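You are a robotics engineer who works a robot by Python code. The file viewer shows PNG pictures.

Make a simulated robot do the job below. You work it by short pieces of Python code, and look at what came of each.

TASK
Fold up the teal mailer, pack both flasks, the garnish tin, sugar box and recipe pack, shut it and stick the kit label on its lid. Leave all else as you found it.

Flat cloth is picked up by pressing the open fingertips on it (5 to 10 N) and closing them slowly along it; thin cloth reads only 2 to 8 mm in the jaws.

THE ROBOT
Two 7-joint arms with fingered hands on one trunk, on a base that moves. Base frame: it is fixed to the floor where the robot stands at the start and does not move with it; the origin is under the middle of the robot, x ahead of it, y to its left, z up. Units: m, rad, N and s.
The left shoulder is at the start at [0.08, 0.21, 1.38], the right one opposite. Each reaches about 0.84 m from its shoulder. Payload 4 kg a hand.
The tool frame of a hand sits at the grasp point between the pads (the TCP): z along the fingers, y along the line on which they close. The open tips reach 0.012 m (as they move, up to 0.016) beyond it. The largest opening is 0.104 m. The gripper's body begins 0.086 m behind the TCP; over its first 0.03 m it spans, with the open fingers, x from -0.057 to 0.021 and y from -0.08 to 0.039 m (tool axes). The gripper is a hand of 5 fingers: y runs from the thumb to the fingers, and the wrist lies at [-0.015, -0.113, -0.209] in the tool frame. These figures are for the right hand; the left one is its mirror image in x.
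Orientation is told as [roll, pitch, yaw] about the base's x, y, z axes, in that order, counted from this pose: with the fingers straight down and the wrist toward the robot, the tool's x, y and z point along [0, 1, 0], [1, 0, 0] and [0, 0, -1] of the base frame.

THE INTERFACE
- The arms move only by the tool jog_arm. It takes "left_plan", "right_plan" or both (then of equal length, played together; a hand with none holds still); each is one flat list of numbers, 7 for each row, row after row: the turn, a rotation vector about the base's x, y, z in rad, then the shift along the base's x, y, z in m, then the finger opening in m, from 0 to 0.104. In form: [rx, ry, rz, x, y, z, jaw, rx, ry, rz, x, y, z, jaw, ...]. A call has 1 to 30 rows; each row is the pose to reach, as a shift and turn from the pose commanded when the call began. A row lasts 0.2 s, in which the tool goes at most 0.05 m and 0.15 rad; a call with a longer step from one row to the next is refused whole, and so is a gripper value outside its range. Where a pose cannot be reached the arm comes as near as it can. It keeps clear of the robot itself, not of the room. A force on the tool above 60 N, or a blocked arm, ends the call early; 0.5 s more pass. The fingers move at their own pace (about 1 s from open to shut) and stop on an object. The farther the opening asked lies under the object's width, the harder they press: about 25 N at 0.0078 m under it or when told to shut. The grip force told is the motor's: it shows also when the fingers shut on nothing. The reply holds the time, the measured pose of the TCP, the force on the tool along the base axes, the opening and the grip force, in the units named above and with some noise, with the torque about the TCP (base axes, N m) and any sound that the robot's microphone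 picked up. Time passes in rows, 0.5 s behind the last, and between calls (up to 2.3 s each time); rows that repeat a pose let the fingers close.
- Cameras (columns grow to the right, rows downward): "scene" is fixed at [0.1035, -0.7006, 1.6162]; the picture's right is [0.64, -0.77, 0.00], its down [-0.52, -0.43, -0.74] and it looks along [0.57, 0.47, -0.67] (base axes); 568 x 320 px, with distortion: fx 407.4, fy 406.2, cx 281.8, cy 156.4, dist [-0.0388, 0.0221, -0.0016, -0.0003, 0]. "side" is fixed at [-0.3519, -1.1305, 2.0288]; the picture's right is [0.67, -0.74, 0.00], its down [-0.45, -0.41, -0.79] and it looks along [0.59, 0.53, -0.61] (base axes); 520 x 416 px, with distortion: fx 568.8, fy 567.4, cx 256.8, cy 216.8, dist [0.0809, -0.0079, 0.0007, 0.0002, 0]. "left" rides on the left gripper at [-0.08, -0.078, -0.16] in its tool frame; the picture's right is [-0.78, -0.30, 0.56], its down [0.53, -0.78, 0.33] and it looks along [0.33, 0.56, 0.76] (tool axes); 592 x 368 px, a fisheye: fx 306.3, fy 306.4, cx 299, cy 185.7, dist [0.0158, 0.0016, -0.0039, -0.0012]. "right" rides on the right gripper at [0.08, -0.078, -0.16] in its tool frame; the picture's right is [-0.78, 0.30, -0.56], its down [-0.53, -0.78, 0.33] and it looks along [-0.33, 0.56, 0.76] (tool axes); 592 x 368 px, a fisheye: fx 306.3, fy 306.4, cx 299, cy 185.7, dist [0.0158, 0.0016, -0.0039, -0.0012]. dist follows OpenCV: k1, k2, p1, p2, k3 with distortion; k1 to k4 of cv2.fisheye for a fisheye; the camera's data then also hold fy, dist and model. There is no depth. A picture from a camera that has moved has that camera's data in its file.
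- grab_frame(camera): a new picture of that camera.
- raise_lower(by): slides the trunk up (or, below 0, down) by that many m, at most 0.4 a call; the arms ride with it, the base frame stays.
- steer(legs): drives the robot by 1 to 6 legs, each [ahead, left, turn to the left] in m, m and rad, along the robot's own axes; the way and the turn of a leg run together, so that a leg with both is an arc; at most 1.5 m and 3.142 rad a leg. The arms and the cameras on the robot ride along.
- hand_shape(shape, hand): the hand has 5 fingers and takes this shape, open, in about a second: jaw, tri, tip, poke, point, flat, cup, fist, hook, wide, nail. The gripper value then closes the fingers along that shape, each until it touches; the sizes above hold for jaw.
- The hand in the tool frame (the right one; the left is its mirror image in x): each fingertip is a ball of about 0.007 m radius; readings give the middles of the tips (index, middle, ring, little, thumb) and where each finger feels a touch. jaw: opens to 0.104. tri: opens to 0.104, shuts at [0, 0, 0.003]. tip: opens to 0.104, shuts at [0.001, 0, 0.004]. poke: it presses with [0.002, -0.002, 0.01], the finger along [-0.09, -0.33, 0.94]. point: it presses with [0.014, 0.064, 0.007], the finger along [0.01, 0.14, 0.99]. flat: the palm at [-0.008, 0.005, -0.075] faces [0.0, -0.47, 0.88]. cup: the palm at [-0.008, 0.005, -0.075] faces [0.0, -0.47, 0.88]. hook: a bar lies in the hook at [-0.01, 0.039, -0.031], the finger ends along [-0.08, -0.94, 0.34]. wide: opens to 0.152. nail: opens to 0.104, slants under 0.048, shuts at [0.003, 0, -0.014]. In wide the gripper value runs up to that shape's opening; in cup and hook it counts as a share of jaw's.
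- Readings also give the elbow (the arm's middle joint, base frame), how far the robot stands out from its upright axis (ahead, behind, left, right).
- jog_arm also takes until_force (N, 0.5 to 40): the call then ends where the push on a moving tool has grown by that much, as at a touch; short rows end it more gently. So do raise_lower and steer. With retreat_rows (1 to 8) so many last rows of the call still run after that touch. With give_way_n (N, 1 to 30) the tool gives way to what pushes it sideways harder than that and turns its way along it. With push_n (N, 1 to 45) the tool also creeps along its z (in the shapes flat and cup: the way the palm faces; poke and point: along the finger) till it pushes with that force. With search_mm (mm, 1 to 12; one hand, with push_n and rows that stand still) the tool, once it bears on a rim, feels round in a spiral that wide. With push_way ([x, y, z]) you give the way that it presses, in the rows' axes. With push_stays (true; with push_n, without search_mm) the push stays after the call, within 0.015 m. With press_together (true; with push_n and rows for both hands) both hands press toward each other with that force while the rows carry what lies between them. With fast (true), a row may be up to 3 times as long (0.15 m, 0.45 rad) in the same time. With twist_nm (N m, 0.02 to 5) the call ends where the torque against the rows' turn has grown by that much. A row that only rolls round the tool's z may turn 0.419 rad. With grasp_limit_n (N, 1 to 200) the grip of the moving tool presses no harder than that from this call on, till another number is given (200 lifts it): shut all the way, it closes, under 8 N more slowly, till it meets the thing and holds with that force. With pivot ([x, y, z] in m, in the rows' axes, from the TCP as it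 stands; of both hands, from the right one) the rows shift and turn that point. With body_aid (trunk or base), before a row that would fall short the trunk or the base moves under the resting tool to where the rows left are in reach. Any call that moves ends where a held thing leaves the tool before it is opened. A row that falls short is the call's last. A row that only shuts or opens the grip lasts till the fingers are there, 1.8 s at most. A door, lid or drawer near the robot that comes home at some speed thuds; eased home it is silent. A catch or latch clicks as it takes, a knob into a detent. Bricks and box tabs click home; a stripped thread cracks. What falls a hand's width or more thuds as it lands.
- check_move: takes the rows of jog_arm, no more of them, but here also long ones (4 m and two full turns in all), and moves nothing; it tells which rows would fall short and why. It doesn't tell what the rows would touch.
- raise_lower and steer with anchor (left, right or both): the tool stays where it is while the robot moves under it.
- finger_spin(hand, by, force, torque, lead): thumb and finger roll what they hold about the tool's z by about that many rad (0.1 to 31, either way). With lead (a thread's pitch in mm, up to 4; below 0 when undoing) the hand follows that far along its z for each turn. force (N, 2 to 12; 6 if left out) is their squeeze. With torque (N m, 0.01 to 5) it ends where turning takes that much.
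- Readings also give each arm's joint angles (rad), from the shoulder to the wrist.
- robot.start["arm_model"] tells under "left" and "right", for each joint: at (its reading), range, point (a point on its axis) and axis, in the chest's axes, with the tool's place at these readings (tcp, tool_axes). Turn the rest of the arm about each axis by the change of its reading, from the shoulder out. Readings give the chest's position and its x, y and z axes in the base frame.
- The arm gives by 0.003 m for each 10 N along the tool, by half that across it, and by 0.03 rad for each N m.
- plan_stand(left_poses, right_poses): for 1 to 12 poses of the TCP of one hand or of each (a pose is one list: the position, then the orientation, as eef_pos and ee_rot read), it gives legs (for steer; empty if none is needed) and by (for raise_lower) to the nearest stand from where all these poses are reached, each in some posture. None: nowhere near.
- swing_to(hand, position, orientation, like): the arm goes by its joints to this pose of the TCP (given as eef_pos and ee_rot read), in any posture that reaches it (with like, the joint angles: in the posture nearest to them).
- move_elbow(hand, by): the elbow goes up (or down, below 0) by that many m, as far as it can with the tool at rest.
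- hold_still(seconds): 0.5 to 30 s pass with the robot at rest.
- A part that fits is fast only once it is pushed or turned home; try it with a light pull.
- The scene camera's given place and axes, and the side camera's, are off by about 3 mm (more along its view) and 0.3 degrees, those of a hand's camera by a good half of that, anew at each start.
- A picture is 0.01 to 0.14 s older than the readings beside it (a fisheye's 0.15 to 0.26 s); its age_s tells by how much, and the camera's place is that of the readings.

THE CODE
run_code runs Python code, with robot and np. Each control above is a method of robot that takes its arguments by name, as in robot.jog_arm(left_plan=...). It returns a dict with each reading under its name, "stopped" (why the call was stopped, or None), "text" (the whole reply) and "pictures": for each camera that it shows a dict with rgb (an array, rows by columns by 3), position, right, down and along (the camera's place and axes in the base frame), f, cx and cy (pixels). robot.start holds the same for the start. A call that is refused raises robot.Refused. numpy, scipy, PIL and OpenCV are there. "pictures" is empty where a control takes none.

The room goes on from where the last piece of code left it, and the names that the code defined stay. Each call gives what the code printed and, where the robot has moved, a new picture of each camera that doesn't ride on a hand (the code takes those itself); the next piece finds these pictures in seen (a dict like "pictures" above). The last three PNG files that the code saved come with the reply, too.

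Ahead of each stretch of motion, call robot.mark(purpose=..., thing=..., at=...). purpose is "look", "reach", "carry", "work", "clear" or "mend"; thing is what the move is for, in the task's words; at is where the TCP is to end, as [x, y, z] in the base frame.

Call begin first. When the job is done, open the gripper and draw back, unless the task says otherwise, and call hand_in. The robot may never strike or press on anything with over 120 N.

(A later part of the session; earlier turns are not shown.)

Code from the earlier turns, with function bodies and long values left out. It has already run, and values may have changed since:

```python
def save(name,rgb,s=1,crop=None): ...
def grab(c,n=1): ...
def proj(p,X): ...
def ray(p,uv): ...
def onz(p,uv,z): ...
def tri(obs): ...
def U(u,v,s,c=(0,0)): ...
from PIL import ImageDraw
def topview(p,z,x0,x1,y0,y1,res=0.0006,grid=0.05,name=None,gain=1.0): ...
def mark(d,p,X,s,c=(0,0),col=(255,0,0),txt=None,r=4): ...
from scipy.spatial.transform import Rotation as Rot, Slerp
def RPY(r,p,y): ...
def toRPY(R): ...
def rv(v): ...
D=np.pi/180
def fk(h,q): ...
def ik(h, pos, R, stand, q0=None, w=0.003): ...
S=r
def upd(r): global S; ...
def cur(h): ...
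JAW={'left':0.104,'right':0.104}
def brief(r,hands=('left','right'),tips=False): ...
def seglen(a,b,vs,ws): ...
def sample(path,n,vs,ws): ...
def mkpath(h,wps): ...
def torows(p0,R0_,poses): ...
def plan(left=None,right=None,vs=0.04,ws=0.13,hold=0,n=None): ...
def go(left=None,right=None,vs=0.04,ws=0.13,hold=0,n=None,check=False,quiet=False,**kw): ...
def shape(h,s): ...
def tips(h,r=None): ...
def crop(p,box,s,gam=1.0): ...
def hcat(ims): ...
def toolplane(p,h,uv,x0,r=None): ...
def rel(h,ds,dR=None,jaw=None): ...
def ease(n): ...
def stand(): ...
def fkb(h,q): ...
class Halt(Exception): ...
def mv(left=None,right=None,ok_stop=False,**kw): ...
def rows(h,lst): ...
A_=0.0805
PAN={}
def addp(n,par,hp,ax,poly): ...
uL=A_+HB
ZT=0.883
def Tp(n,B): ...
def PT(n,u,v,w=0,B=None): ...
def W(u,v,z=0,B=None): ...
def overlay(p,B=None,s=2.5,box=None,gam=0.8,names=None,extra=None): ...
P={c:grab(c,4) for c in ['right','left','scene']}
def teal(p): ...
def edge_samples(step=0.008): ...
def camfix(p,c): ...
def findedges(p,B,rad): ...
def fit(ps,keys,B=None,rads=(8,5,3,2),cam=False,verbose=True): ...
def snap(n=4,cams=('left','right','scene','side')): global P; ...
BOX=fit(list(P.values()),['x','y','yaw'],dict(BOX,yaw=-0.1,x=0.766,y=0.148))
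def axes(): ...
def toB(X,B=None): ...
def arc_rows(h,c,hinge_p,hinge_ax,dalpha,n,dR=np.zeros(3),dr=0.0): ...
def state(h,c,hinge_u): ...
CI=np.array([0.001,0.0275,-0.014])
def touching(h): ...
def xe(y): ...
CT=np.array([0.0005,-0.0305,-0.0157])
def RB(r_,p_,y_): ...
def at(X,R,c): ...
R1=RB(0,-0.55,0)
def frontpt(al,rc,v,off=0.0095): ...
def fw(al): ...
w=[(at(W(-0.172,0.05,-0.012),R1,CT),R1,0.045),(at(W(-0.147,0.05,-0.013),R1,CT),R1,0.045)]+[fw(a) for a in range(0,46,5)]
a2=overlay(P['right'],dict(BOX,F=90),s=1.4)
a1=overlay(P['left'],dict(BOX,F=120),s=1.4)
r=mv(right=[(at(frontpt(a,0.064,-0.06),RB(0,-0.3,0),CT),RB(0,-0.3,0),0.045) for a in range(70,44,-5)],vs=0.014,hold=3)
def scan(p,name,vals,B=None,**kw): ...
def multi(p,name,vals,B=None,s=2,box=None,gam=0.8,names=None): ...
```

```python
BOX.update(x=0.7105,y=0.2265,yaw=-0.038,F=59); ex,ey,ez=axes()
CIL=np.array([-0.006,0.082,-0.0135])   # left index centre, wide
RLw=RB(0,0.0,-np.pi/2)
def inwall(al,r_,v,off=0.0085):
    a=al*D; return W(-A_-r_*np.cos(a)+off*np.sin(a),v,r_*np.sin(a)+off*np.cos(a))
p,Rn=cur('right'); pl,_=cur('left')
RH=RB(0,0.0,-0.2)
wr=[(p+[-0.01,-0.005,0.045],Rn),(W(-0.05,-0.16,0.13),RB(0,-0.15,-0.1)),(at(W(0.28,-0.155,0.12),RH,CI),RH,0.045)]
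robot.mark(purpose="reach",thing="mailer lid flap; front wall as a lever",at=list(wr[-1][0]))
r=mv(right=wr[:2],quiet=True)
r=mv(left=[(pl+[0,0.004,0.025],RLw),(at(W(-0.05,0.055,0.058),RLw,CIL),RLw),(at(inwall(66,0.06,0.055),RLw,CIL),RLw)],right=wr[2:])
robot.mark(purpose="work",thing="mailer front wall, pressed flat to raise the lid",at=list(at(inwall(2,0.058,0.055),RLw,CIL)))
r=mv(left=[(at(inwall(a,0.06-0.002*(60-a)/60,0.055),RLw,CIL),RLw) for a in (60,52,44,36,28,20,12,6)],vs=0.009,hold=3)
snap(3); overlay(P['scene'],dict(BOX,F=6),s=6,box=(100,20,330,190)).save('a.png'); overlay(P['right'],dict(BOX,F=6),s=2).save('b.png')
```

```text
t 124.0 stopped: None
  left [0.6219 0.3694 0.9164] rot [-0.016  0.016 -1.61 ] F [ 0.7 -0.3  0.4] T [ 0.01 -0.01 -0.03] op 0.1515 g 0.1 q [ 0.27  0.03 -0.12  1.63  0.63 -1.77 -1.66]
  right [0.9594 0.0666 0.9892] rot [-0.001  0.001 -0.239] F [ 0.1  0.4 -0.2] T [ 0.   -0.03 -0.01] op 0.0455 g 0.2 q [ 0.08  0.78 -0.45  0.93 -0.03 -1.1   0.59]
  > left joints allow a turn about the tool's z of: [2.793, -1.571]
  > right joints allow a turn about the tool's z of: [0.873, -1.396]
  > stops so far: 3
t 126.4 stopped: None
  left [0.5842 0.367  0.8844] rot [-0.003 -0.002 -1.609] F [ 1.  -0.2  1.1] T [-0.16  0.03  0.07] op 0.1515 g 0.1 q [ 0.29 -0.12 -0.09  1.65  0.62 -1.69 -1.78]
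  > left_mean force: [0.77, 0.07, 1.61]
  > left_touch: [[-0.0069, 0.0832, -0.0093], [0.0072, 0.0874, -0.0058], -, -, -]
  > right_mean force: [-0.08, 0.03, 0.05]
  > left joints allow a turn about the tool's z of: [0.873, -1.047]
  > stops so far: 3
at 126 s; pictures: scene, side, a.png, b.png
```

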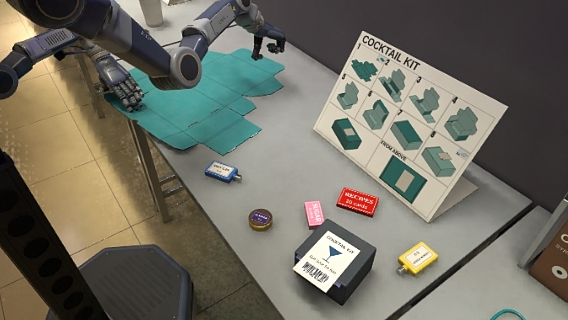

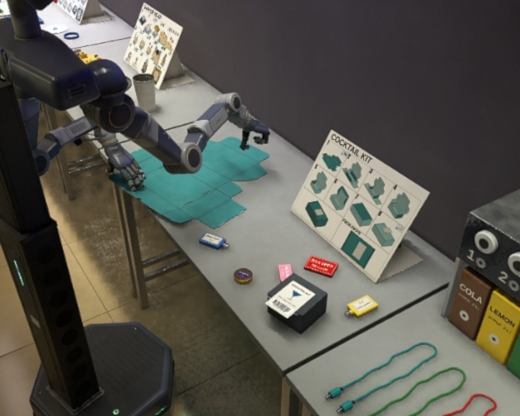

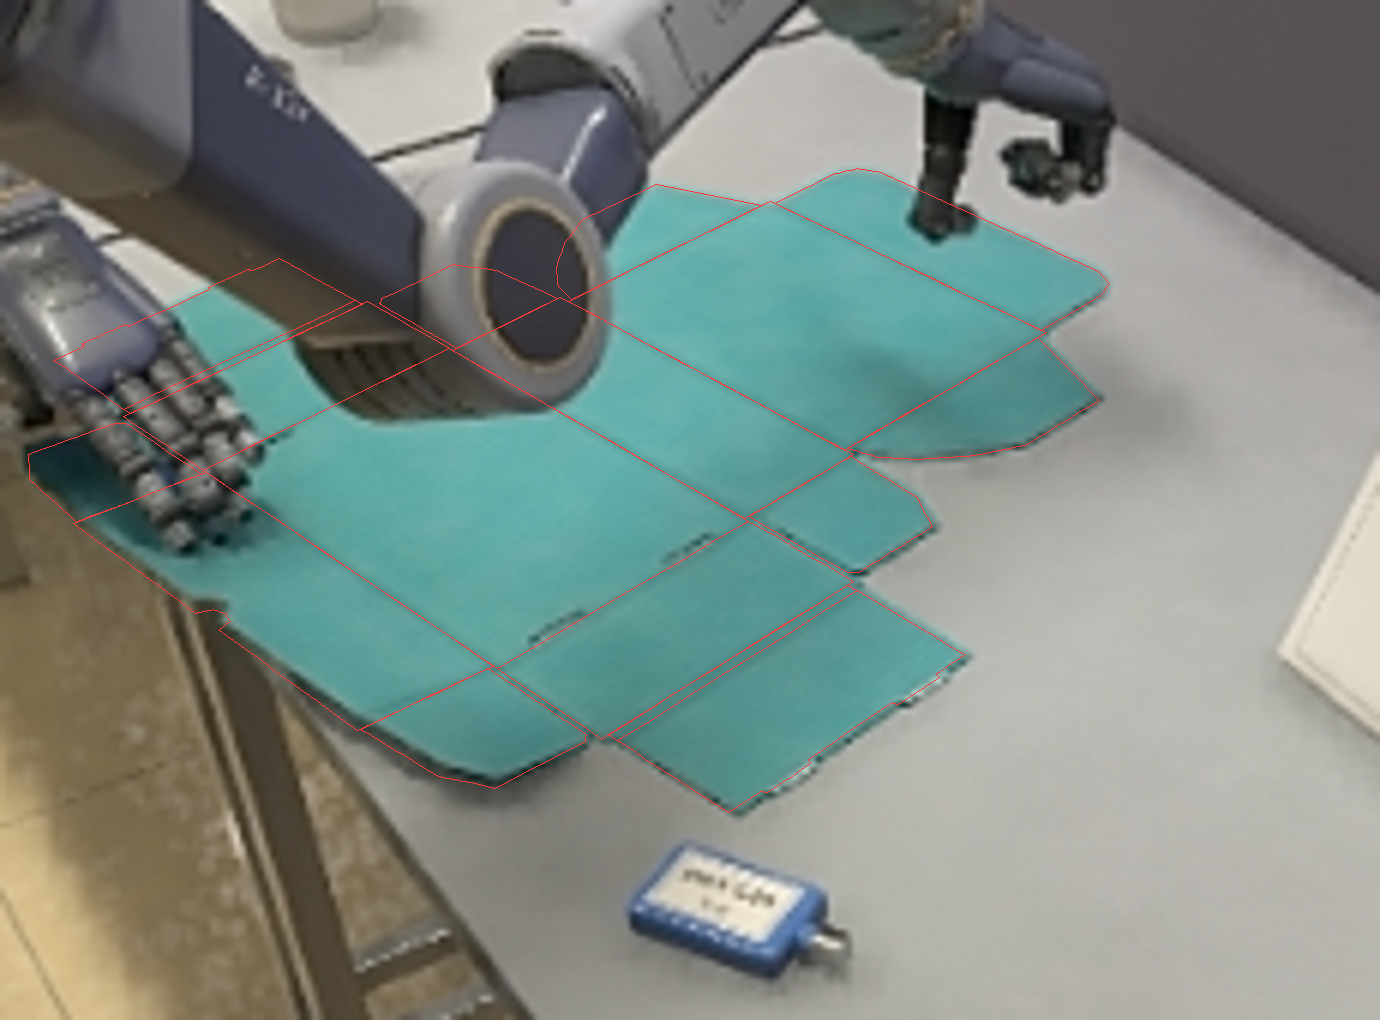

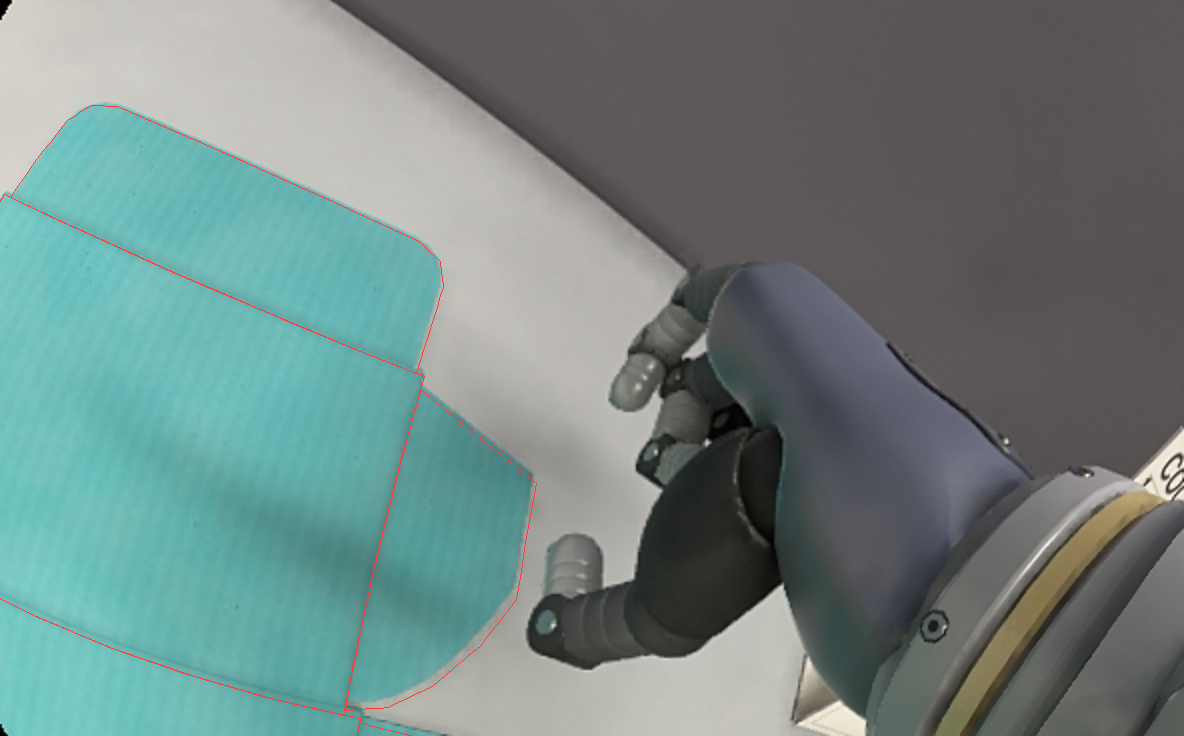

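```python
RLp=RB(0,-0.55,0.0)
robot.mark(purpose="reach",thing="mailer front wall, as a handle",at=list(inwall(57,0.11,-0.10,0)))
w=[(at(inwall(a,0.06,0.055),RLw,CIL),RLw) for a in (20,35,50,62)]+[(at(W(-0.10,0.05,0.10),RB(0,-0.05,-1.45),CIL),RB(0,-0.05,-1.45))]
r=mv(left=w,vs=0.02,quiet=True)
shape('left','jaw')
r=mv(left=[(W(-0.125,0.02,0.125),RB(0,-0.3,-0.7),0.07),(inwall(57,0.11,-0.10,0),RLp,0.055)]); print(S['left_elbow'],S['right_elbow'])
snap(3); multi(P['left'],'F',[45,55,65]).save('a.png'); multi(P['scene'],'F',[45,55,65],s=8,box=(110,60,250,170),names=['EFR']).save('b.png')
```

```text
jaw 0.1038 [[-0.0065, 0.0593, 0.0021], [0.0108, 0.0627, 0.0025], [0.0287, 0.0639, -0.0016], [0.0429, 0.0575, -0.0199], [-0.0013, -0.0601, 0.0002]]
t 134.0 stopped: None
  left [0.5654 0.131  0.9729] rot [-0.002 -0.548 -0.038] F [ 0.6  0.2 -0.7] T [ 0.02  0.01 -0.02] op 0.0549 g 0.0 q [ 0.28 -0.56 -1.26  1.55 -1.78 -0.97  1.54]
  > left joints allow a turn about the tool's z of: [3.491, -0.175]
  > stops so far: 3
[0.1961, 0.4059, 1.1321] [0.5593, -0.0105, 1.1579]
at 134 s; pictures: scene, side, a.png, b.png
```

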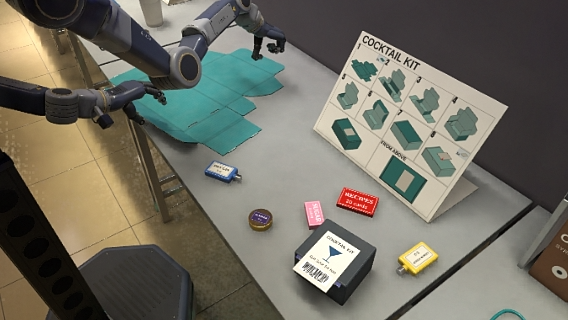

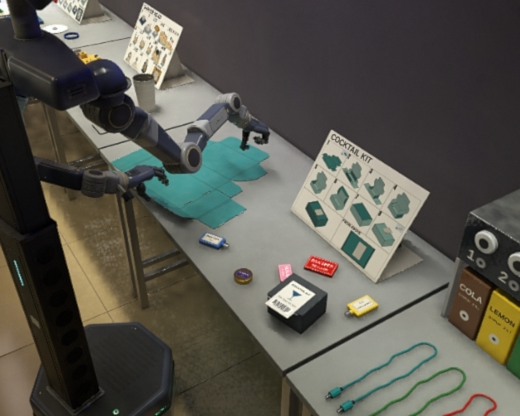

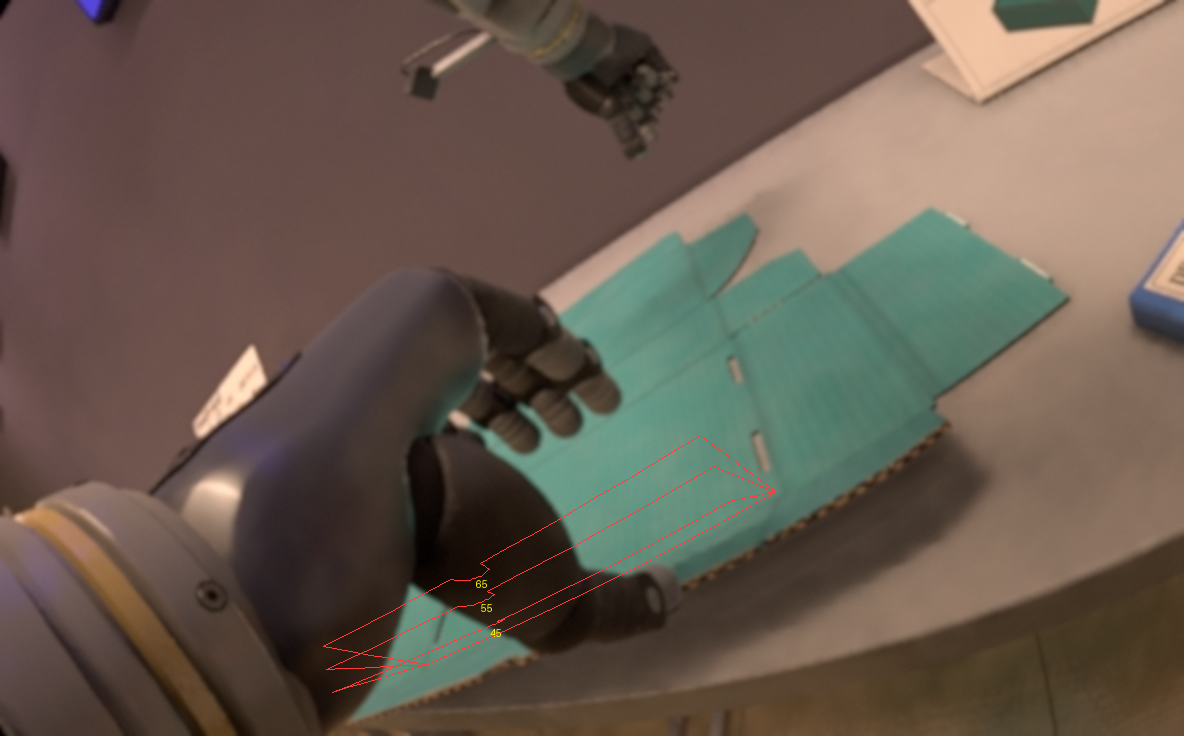

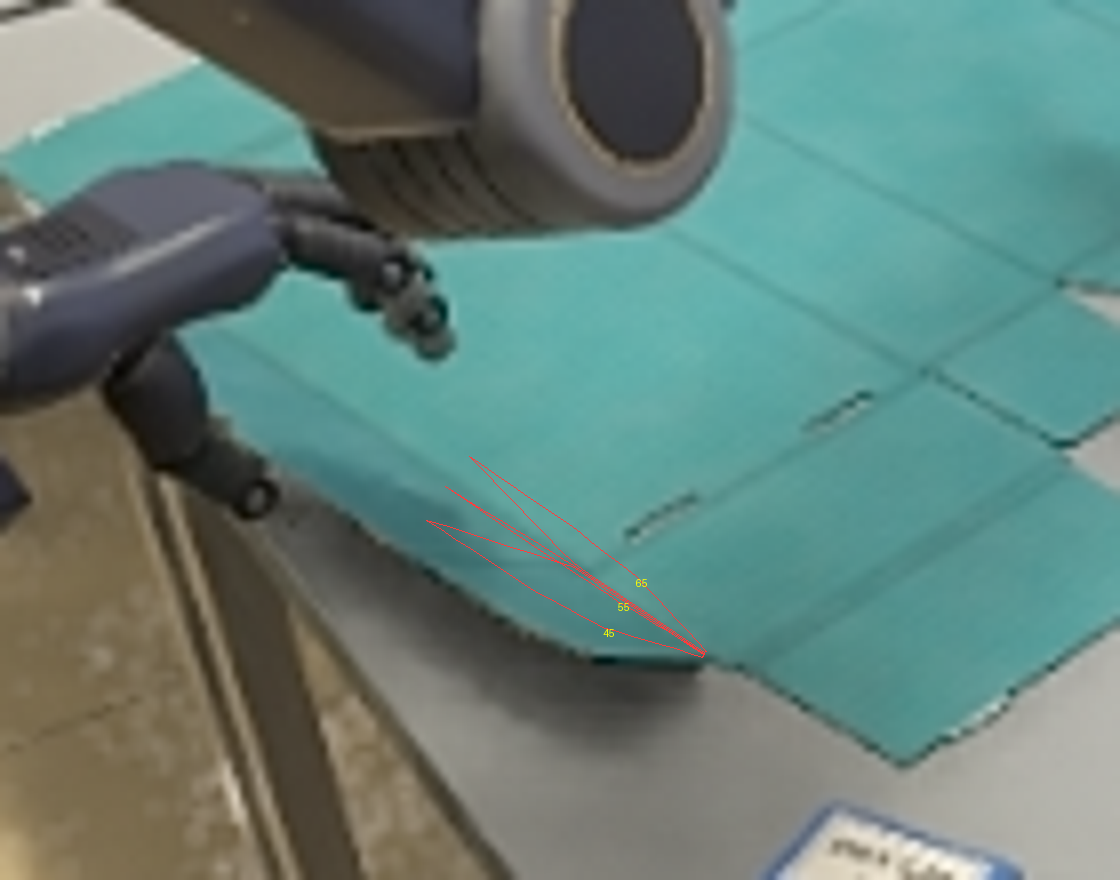

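```python
Bf=fit([P['scene'],P['side']],['x','y','yaw','F'],dict(BOX,F=32))
BOX['F']=32
RLp=RB(0,-0.95,0.0)@rv([0,-0.6,0])
g=inwall(33,0.056,-0.10,0.002)
pre=g-RLp[:,2]*0.045
robot.mark(purpose="reach",thing="mailer front wall, as a handle",at=list(g))
r=mv(left=[(pre+[0,0,0.004],RLp,0.036),(g,RLp,0.036)],vs=0.02); print(S['left_elbow'])
r=mv(left=[(g-RLp[:,1]*0.002,RLp,0.0)],n=1,hold=1,grasp_limit_n=15); brief(r,('left',),True)
snap(2); overlay(P['left'],s=2).save('a.png')
```

```text
{'x': 0.7104, 'y': 0.2255, 'yaw': -0.0318, 'F': 28.3199} [154, 153] med 0.23 
t 136.1 stopped: None
  left [0.5797 0.1324 0.9163] rot [-0.599 -0.95  -0.034] F [-0.7 -0.1  0. ] T [ 0.03  0.01 -0.01] op 0.0351 g 0.0 q [-0.87 -0.23 -0.34  1.1  -2.33 -1.06  2.82]
  > left joints allow a turn about the tool's z of: [1.222, -0.873]
  > stops so far: 3
[0.3075, 0.5027, 1.0931]
t 137.0 stopped: None
  left [0.5809 0.1323 0.9138] rot [-0.599 -0.95  -0.034] F [-0.5 -0.3 -0.2] T [-0.02  0.   -0.04] op 0.0164 g 0.1 q [-0.87 -0.22 -0.35  1.09 -2.33 -1.06  2.82]
  > left joints allow a turn about the tool's z of: [1.047, -0.873]
  > stops so far: 3
t 137.0 stopped: None
  left [0.5809 0.1323 0.9138] rot [-0.599 -0.95  -0.034] F [-0.5 -0.3 -0.2] T [-0.02  0.   -0.04] op 0.0164 g 0.1 q [-0.87 -0.22 -0.35  1.09 -2.33 -1.06  2.82]
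    tips [[-0.0062, 0.0127, 0.0033], [0.0113, 0.0155, 0.0042], [0.0273, 0.0163, -0.0003], [0.0433, 0.0139, -0.0122], [-0.0011, -0.0165, 0.0034]]
  > left joints allow a turn about the tool's z of: [1.047, -0.873]
  > stops so far: 3
at 137 s; pictures: scene, side, a.png
```

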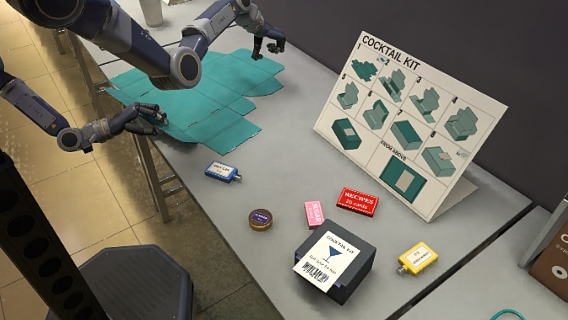

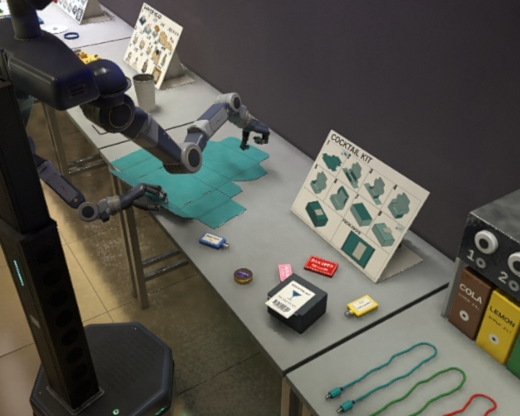

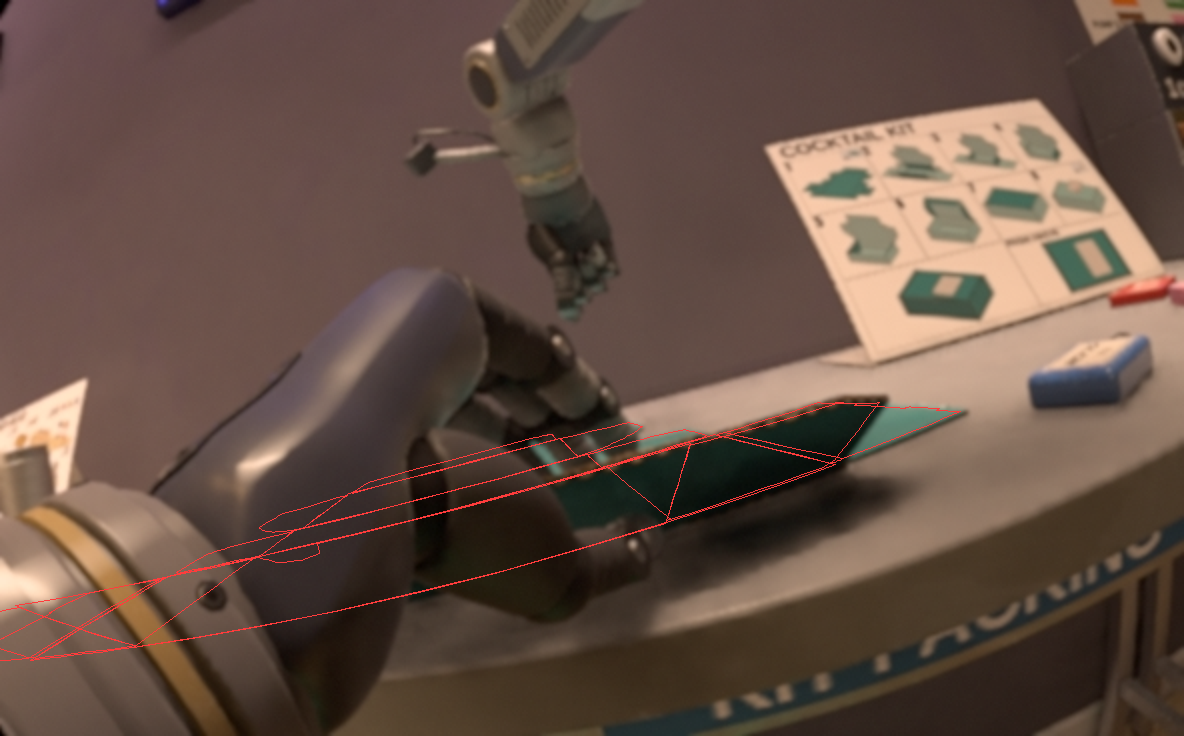

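```python
def jawrow(h,j,n=1,**kw):
    JAW[h]=j; r=upd(robot.jog_arm(**{h+'_plan':rel(h,[[0,0,0]]*n)},**kw)); brief(r,(h,)); return r
r=jawrow('left',0.0,1,grasp_limit_n=15)
pL0,RL0=cur('left')
def rollpose(p0,R0_,ang,vax,dz=0):
    o=W(0,vax,-0.003); Rr=rv(ex*ang); return (o+Rr@(p0-o)+ez*dz,Rr@R0_)
robot.mark(purpose="work",thing="mailer, right side tilted up",at=list(rollpose(pL0,RL0,-0.15,0.125)[0]))
r=mv(left=[rollpose(pL0,RL0,-0.15*t,0.125)+(0.0,) for t in (0.33,0.66,1)],vs=0.008,hold=2)
snap(3)
_Tp0=Tp
def Tp(n,B):
    par,hp,ax,poly=PAN[n]
    if par is None: return Rot.from_euler('xyz',[B.get('roll',0)*D,B.get('pitch',0)*D,B['yaw']]).as_matrix(),np.array([B['x'],B['y'],B.get('z',ZT)])
    R,t=Tp(par,B); Ri=rv(ax*B.get(n,0)*D)
    return R@Ri,R@(hp-Ri@hp)+t
Bf=fit([P['scene'],P['side'],P['right']],['x','y','z','yaw','roll','pitch','B','Lid','SL','SR'],dict(BOX,roll=-8,z=0.90,SL=6),rads=(12,8,5,3,2))
overlay(P['scene'],Bf,s=6,box=(100,10,330,180)).save('a.png'); overlay(P['right'],Bf,s=2).save('b.png')
print(toB(PT('WR',uL+0.1385,-0.15,0,Bf)))
```

```text
t 138.1 stopped: None
  left [0.5808 0.1324 0.914 ] rot [-0.595 -0.95  -0.042] F [0.4 0.7 1.2] T [ 0.1  -0.08 -0.05] op 0.0004 g 14.3 q [-0.87 -0.22 -0.35  1.09 -2.33 -1.06  2.82]
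  > left_mean force: [0.04, -0.04, 0.69]
  > left_touch: [[-0.0059, -0.0017, 0.0049], [0.0111, 0.0004, 0.0026], [0.0277, -0.0003, 0.0006], [0.0437, -0.0003, -0.0122], [0.0, -0.0036, 0.0025]]
  > right_mean force: [0.38, 0.03, -0.36]
  > left joints allow a turn about the tool's z of: [1.047, -0.873]
  > stops so far: 3
t 139.6 stopped: None
  left [0.5801 0.1391 0.9462] rot [-0.858 -0.938  0.17 ] F [-0.4 -0.6 -0.3] T [ 0.14 -0.04 -0.07] op 0.0004 g 14.9 q [-0.9  -0.27 -0.3   1.17 -2.37 -1.1   2.95]
  > left_mean force: [0.13, 0.14, 0.47]
  > left_touch: [[-0.008, -0.0007, 0.0044], [0.0107, -0.0007, 0.0031], [0.0263, -0.0013, -0.001], [0.0416, 0.0, -0.013], [0.0008, -0.0034, 0.0036]]
  > right_mean force: [0.09, 0.25, -0.16]
  > left joints allow a turn about the tool's z of: [1.222, -0.524]
  > stops so far: 3
{'x': 0.7083, 'y': 0.2287, 'z': 0.9058, 'yaw': -0.0391, 'roll': -5.2084, 'pitch': 0.9224, 'B': -4.016, 'Lid': 4.4476, 'SL': 1.1743, 'SR': -2.0522} [85, 81, 69] med 0.22 
[ 0.294  -0.148   0.0273]
at 140 s; pictures: scene, side, a.png, b.png
```

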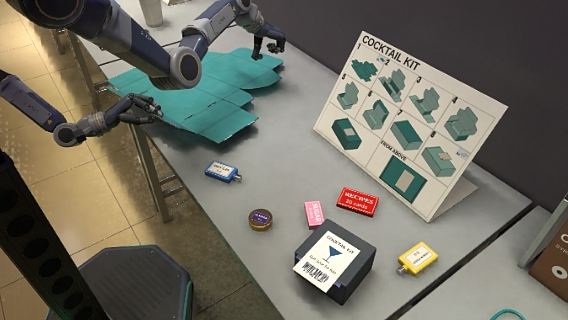

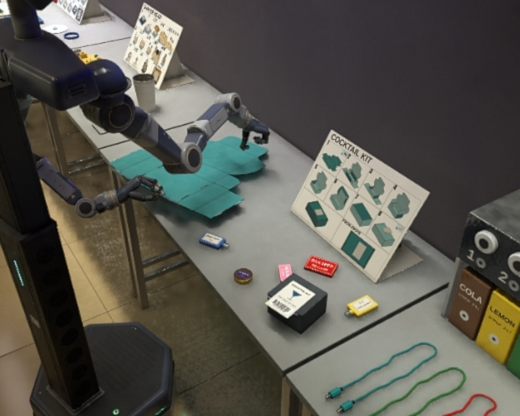

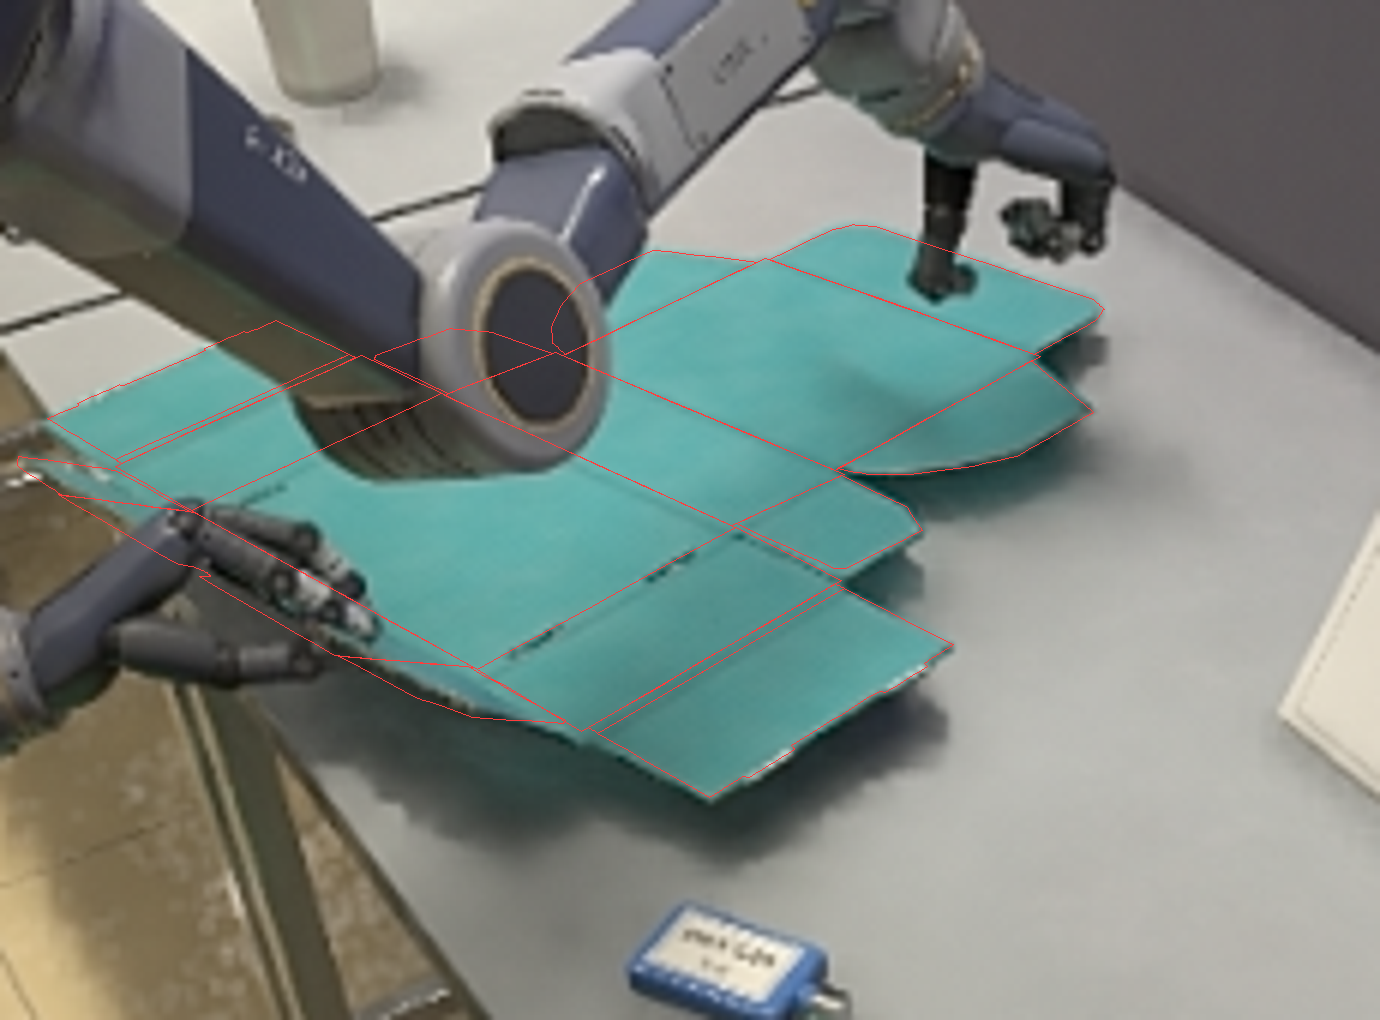

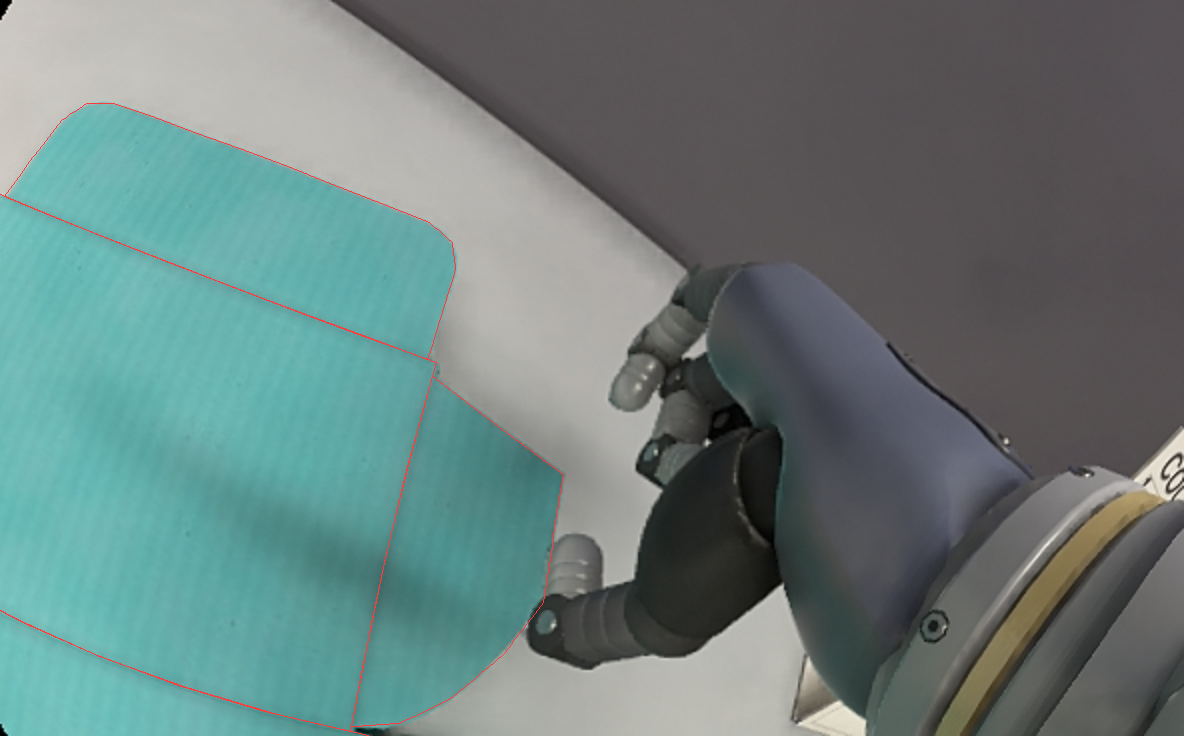

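```python
BOX.update(x=0.7098,y=0.2265,yaw=-0.037); ex,ey,ez=axes()
CI=np.array([0.0004,0.0298,-0.0137])
RH=RB(0,0.08,0.55)
w=[(at(W(0.312,-0.169,0.05),RH,CI),RH,0.045),(at(W(0.311,-0.169,0.011),RH,CI),RH),(at(W(0.30,-0.169,0.009),RH,CI),RH),(at(W(0.277,-0.167,0.009),RH,CI),RH)]
robot.mark(purpose="reach",thing="mailer lid flap, for the back wall",at=list(w[-1][0]))
r=mv(right=w,vs=0.018,hold=2); brief(r,('right',),True)
snap(2); overlay(P['right'],Bf,s=2).save('b.png'); crop(P['scene'],(220,30,320,110),10,0.8).save('a.png')
```

```text
Traceback (most recent call last):
  File "code53", line 7, in <module>
    r=mv(right=w,vs=0.018,hold=2); brief(r,('right',),True)
  File "code16", line 8, in mv
    if 'every row is in reach' not in c['text']: raise Halt(c['text'])
                                                 ^^^^^^^^^^^^^^^^^^^^^
Halt: right hand would fall short: row 7, 8, 9 (row 7: joint 4 at its end (1 is at the shoulder); short by 0.018 m and 0.017 rad; another posture of the arm reaches the last pose; with body_aid the robot looks for a place from which the rows are in reach)
right fingertips at the last pose, as now bent (base frame): [[0.978, 0.05, 0.892], [0.956, 0.026, 0.928], [0.961, 0.011, 0.937], [0.966, 0.001, 0.943], [0.925, 0.02, 0.898]]
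at 140 s; pictures: scene, side
```

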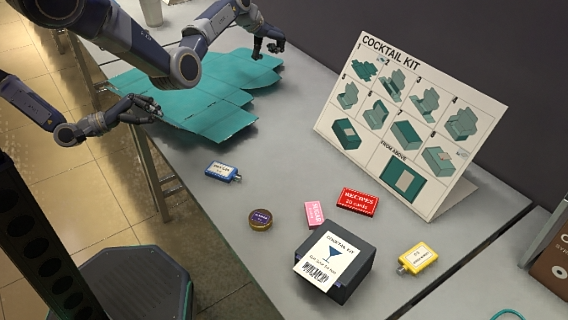

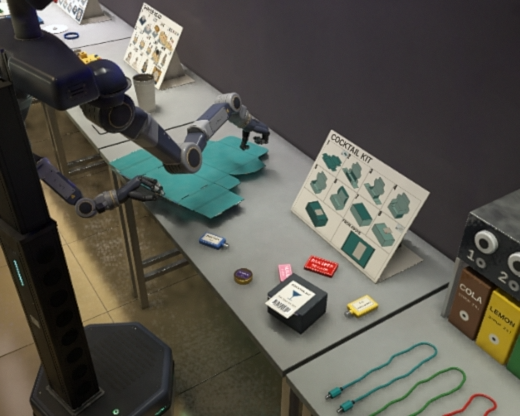

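```python
RH=RB(0,-0.06,0.52)
w=[(at(W(0.312,-0.169,0.055),RH,CI),RH,0.045),(at(W(0.311,-0.169,0.016),RH,CI),RH),(at(W(0.30,-0.169,0.013),RH,CI),RH),(at(W(0.277,-0.167,0.013),RH,CI),RH)]
pl,Rl=cur('left')
r=mv(left=[(pl+[0,0,0.008],Rl,0.0),(pl+[0,0,0.0081],Rl,0.0)],right=w[:1],vs=0.025)
r=mv(right=w[1:],vs=0.014,hold=2); brief(r,('right',),True)
snap(2); overlay(P['right'],Bf,s=2).save('b.png'); crop(P['scene'],(220,30,320,110),10,0.8).save('a.png')
```

```text
t 142.1 stopped: None
  left [0.5805 0.1391 0.9531] rot [-0.855 -0.938  0.164] F [ 0.6  0.1 -1.2] T [ 0.1   0.01 -0.07] op 0.0004 g 14.6 q [-0.9  -0.28 -0.29  1.21 -2.37 -1.08  2.94]
  right [0.9866 0.0314 0.9229] rot [ 0.002 -0.063  0.49 ] F [ 0.6 -0.4 -0.5] T [0.   0.   0.02] op 0.0455 g 0.0 q [ 0.18  0.94 -0.37  0.38  0.83 -0.72 -0.83]
  > left_touch: [[-0.0075, 0.0001, 0.0035], [0.0107, -0.0015, 0.0027], [0.0274, -0.0009, -0.0007], [0.0428, -0.0012, -0.0121], [0.0003, -0.0033, 0.0043]]
  > left joints allow a turn about the tool's z of: [1.222, -0.524]
  > right joints allow a turn about the tool's z of: [1.396, -0.175]
  > stops so far: 3
t 143.9 stopped: None
  right [0.9562 0.0351 0.8798] rot [-0.002 -0.061  0.481] F [ 2.8  0.8 -0.2] T [ 0.01  0.08 -0.01] op 0.0455 g 0.1 q [ 0.22  0.8  -0.45  0.47  0.85 -0.66 -0.8 ]
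  > left_mean force: [-2.48, 0.26, -0.08]
  > left_touch: [[-0.0027, 0.0011, 0.0036], [0.0083, 0.0005, 0.0026], [0.0261, -0.0018, -0.002], [0.043, -0.0018, -0.0132], [0.0005, -0.0027, 0.0045]]
  > right_mean force: [2.51, -0.27, 0.07]
  > right_touch: [-, [-0.0053, 0.0277, -0.0363], -, -, -]
  > right joints allow a turn about the tool's z of: [1.396, -0.349]
  > stops so far: 3
t 143.9 stopped: None
  right [0.9562 0.0351 0.8798] rot [-0.002 -0.061  0.481] F [ 2.8  0.8 -0.2] T [ 0.01  0.08 -0.01] op 0.0455 g 0.1 q [ 0.22  0.8  -0.45  0.47  0.85 -0.66 -0.8 ]
    tips [[0.0004, 0.0298, -0.0137], [-0.0091, -0.0032, -0.0472], [-0.0249, -0.0069, -0.0553], [-0.0361, -0.0078, -0.0623], [0.0017, -0.031, -0.0148]]
  > left_mean force: [-2.48, 0.26, -0.08]
  > left_touch: [[-0.0027, 0.0011, 0.0036], [0.0083, 0.0005, 0.0026], [0.0261, -0.0018, -0.002], [0.043, -0.0018, -0.0132], [0.0005, -0.0027, 0.0045]]
  > right_mean force: [2.51, -0.27, 0.07]
  > right_touch: [-, [-0.0053, 0.0277, -0.0363], -, -, -]
  > right joints allow a turn about the tool's z of: [1.396, -0.349]
  > stops so far: 3
at 144 s; pictures: scene, side, b.png, a.png
```

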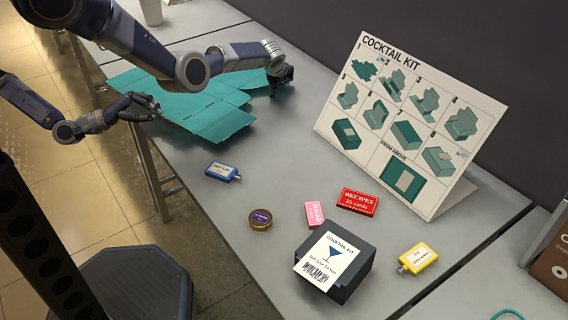

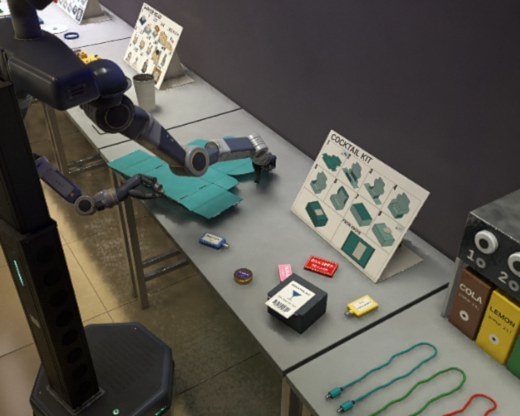

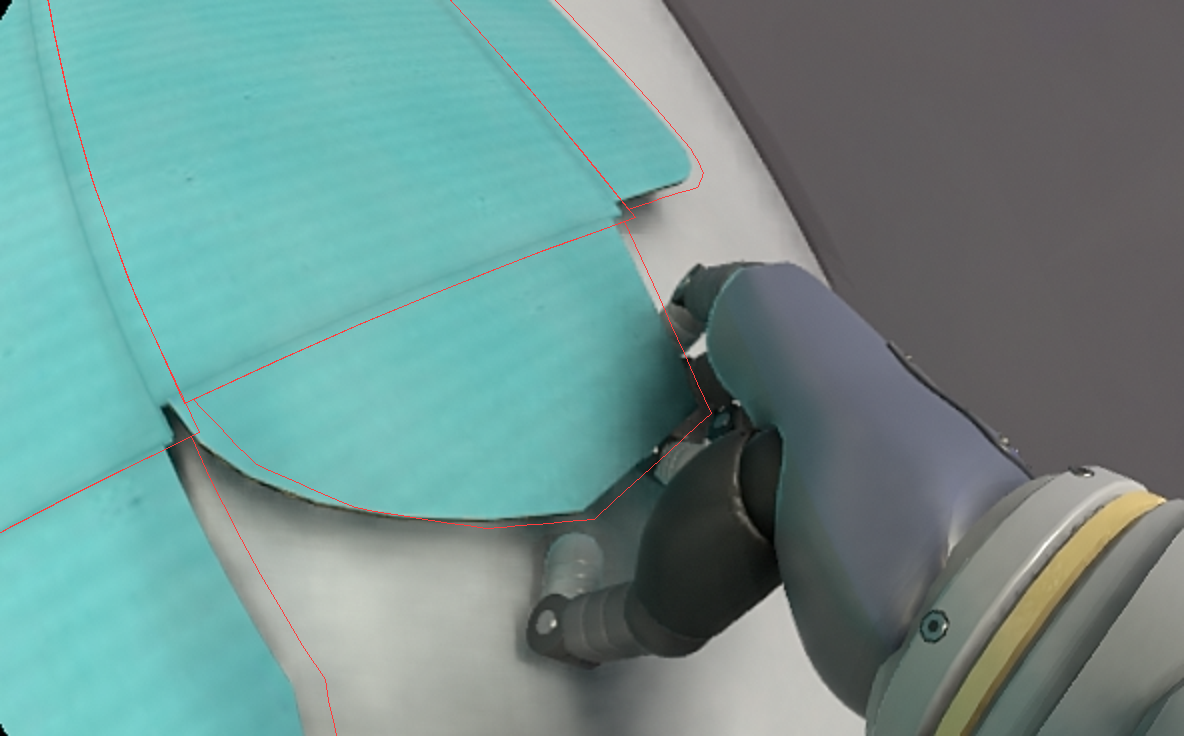

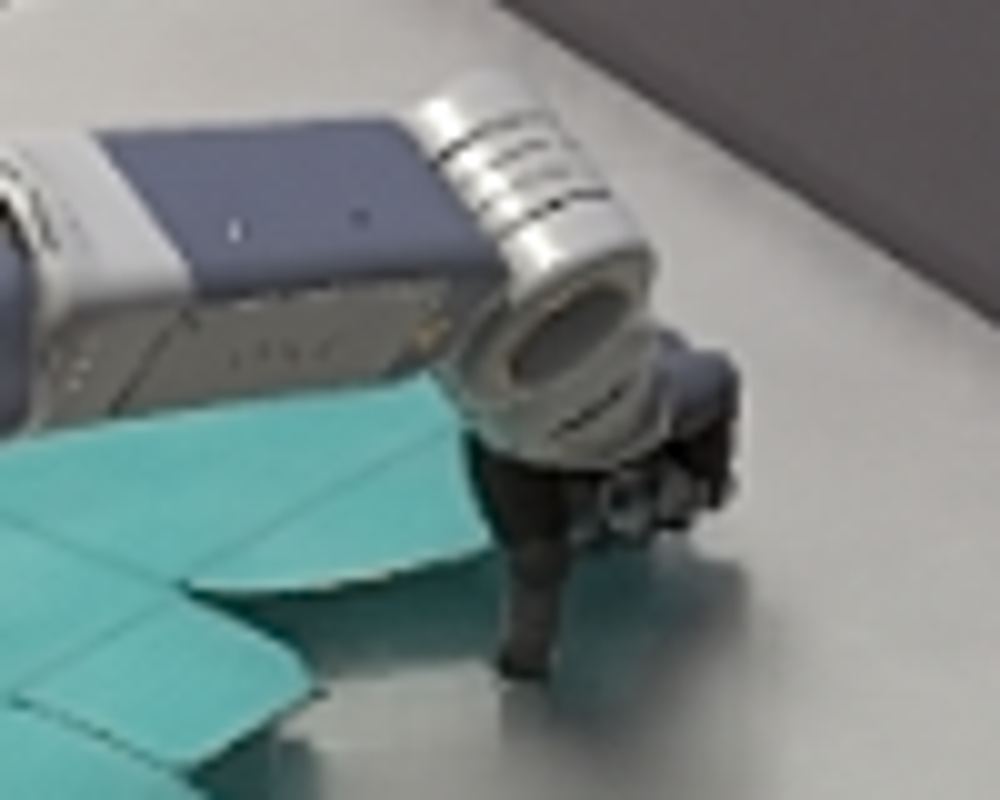

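```python
pr,Rr_=cur('right')
robot.mark(purpose="work",thing="mailer, set down with the flap on the right index",at=list(pL0))
r=mv(left=[rollpose(pL0,RL0,-0.08,0.125)+(0.0,),(pL0,RL0,0.0)],right=[(pr+ex*0.003+ez*0.002,Rr_),(pr+ex*0.002+ez*0.006,Rr_)],vs=0.008,hold=1)
r=jawrow('left',0.036)
RLh=RB(0,-0.012,-np.pi/2)
robot.mark(purpose="reach",thing="mailer base, to hold it",at=list(W(-0.015,0.085,0.012)))
w=[(pL0-RL0[:,2]*0.045+[0,0,0.004],RL0,0.036),(inwall(57,0.11,-0.07,0),RB(0,-0.55,-0.05),0.06),(W(-0.10,0.03,0.11),RB(0,-0.3,-0.7),0.09),(W(-0.025,0.085,0.06),RLh,0.104),(W(-0.015,0.085,0.03),RLh,0.104)]
r=mv(left=w)
snap(3)
Bf=fit([P['scene'],P['side'],P['left']],['x','y','z','yaw','roll','pitch','B','Lid','F'],dict(BOX,roll=-2,z=0.888,B=2,Lid=2),rads=(12,8,5,3,2))
overlay(P['scene'],Bf,s=6,box=(100,10,330,180)).save('a.png'); overlay(P['right'],Bf,s=2).save('b.png'); brief(S,('right',))
```

```text
t 145.8 stopped: None
  left [0.5792 0.1314 0.9176] rot [-0.602 -0.956 -0.037] F [-6.5  0.7  6.2] T [ 0.    0.03 -0.09] op 0.0004 g 15.2 q [-0.89 -0.23 -0.34  1.1  -2.33 -1.07  2.82]
  right [0.9589 0.035  0.8872] rot [ 0.001 -0.061  0.476] F [ 5.2 -1.8 -0.4] T [ 0.07  0.22 -0.12] op 0.0455 g 0.1 q [ 0.22  0.82 -0.45  0.48  0.84 -0.68 -0.78]
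  > left_touch: [[-0.0081, -0.0007, 0.0039], [0.0098, -0.0016, 0.0011], [0.0267, -0.0024, 0.0], [0.0407, -0.0027, -0.0129], [-0.0026, -0.0033, 0.0035]]
  > right_touch: [-, [-0.0067, 0.0294, -0.0352], -, -, -]
  > left joints allow a turn about the tool's z of: [1.222, -0.873]
  > right joints allow a turn about the tool's z of: [1.396, -0.349]
  > stops so far: 3
t 147.3 stopped: None
  left [0.5826 0.1317 0.9173] rot [-0.598 -0.953 -0.036] F [0.  0.3 0.7] T [-0.02  0.   -0.01] op 0.0329 g 0.1 q [-0.89 -0.22 -0.34  1.09 -2.33 -1.07  2.82]
  > left_mean force: [-1.67, 0.31, 1.61]
  > right_mean force: [1.71, -0.5, -0.12]
  > right_touch: [-, [-0.0069, 0.0213, -0.0349], -, -, -]
  > left joints allow a turn about the tool's z of: [1.222, -0.873]
  > stops so far: 3
Traceback (most recent call last):
  File "code55", line 9, in <module>
    r=mv(left=w)
  File "code16", line 8, in mv
    if 'every row is in reach' not in c['text']: raise Halt(c['text'])
                                                 ^^^^^^^^^^^^^^^^^^^^^
Halt: left hand would fall short: row 18, 19, 20 (row 18: joint 1 at its end (1 is at the shoulder); short by 0.013 m and 0.105 rad; another posture of the arm reaches the last pose; with body_aid the robot looks for a place from which the rows are in reach)
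left fingertips at the last pose, as now bent (base frame): [[0.69, 0.288, 0.906], [0.707, 0.288, 0.907], [0.723, 0.286, 0.911], [0.739, 0.285, 0.923], [0.698, 0.339, 0.908]]
at 147 s; pictures: scene, side
```

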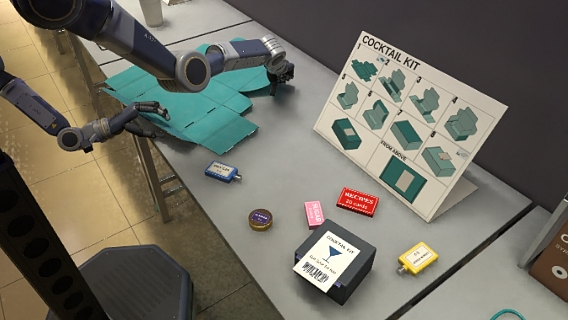

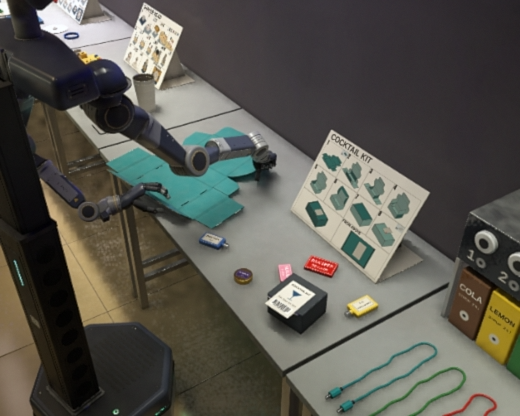

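```python
snap(3)
Bf=fit([P['scene'],P['side']],['x','y','z','yaw','roll','pitch','B','Lid','F'],dict(BOX,roll=-3,z=0.893,B=2,Lid=2),rads=(12,8,5,3,2))
overlay(P['scene'],Bf,s=6,box=(100,10,330,180)).save('a.png'); overlay(P['right'],Bf,s=2).save('b.png')
def chk(left=None,right=None,**kw):
    paths,poses=plan(left,right,**kw)
    N=len(next(iter(poses.values()))); st=max(1,int(np.ceil(N/30))); idx=list(range(N-1,-1,-st))[::-1]
    c=robot.check_move(**{h+'_plan':torows(paths[h][0][0],paths[h][0][1],[poses[h][i] for i in idx]) for h in poses})
    print(N,'rows:',c['text'].split('\n')[0][:260]); return 'every row is in reach' in c['text']
w0=[(pL0-RL0[:,2]*0.045+[0,0,0.004],RL0,0.036)]
end=[(W(-0.025,0.085,0.06),RLh,0.104),(W(-0.015,0.085,0.03),RLh,0.104)]
chk(left=w0+[(W(-0.13,0.0,0.10),RB(-0.3,-0.6,-0.7),0.06)]+end)
chk(left=w0+[(W(-0.13,0.05,0.09),RB(0,-0.7,-1.1),0.06)]+end)
chk(left=w0+[(W(-0.12,0.10,0.09),RB(0,-0.6,-1.3),0.06)]+end)
print(toRPY(RL0))
```

```text
{'x': 0.7012, 'y': 0.2307, 'z': 0.8861, 'yaw': -0.0076, 'roll': 0.5056, 'pitch': -3.6855, 'B': -8.6393, 'Lid': 16.5019, 'F': 46.7833} [110, 147] med 0.5 
15 rows: left hand would fall short: row 8, 9, 10, 11, 12, 13, 14, 15 (row 8: joint 1, 7 at its end (1 is at the shoulder); short by 0.006 m and 0.035 rad; another posture of the arm reaches the last pose; with body_aid the robot looks for a place from which the rows a
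15 rows: left hand would fall short: row 8, 9, 10, 11, 12, 13, 14, 15 (row 8: joint 1, 7 at its end (1 is at the shoulder); short by 0.009 m and 0.07 rad; another posture of the arm reaches the last pose; with body_aid the robot looks for a place from which the rows ar
15 rows: left hand would fall short: row 7, 8, 9, 10, 11, 12, 13, 14, 15 (row 7: joint 1, 7 at its end (1 is at the shoulder); short by 0.011 m and 0.052 rad; another posture of the arm reaches the last pose; with body_aid the robot looks for a place from which the row
[-0.595 -0.95  -0.042]
at 147 s; pictures: scene, side, a.png, b.png
```

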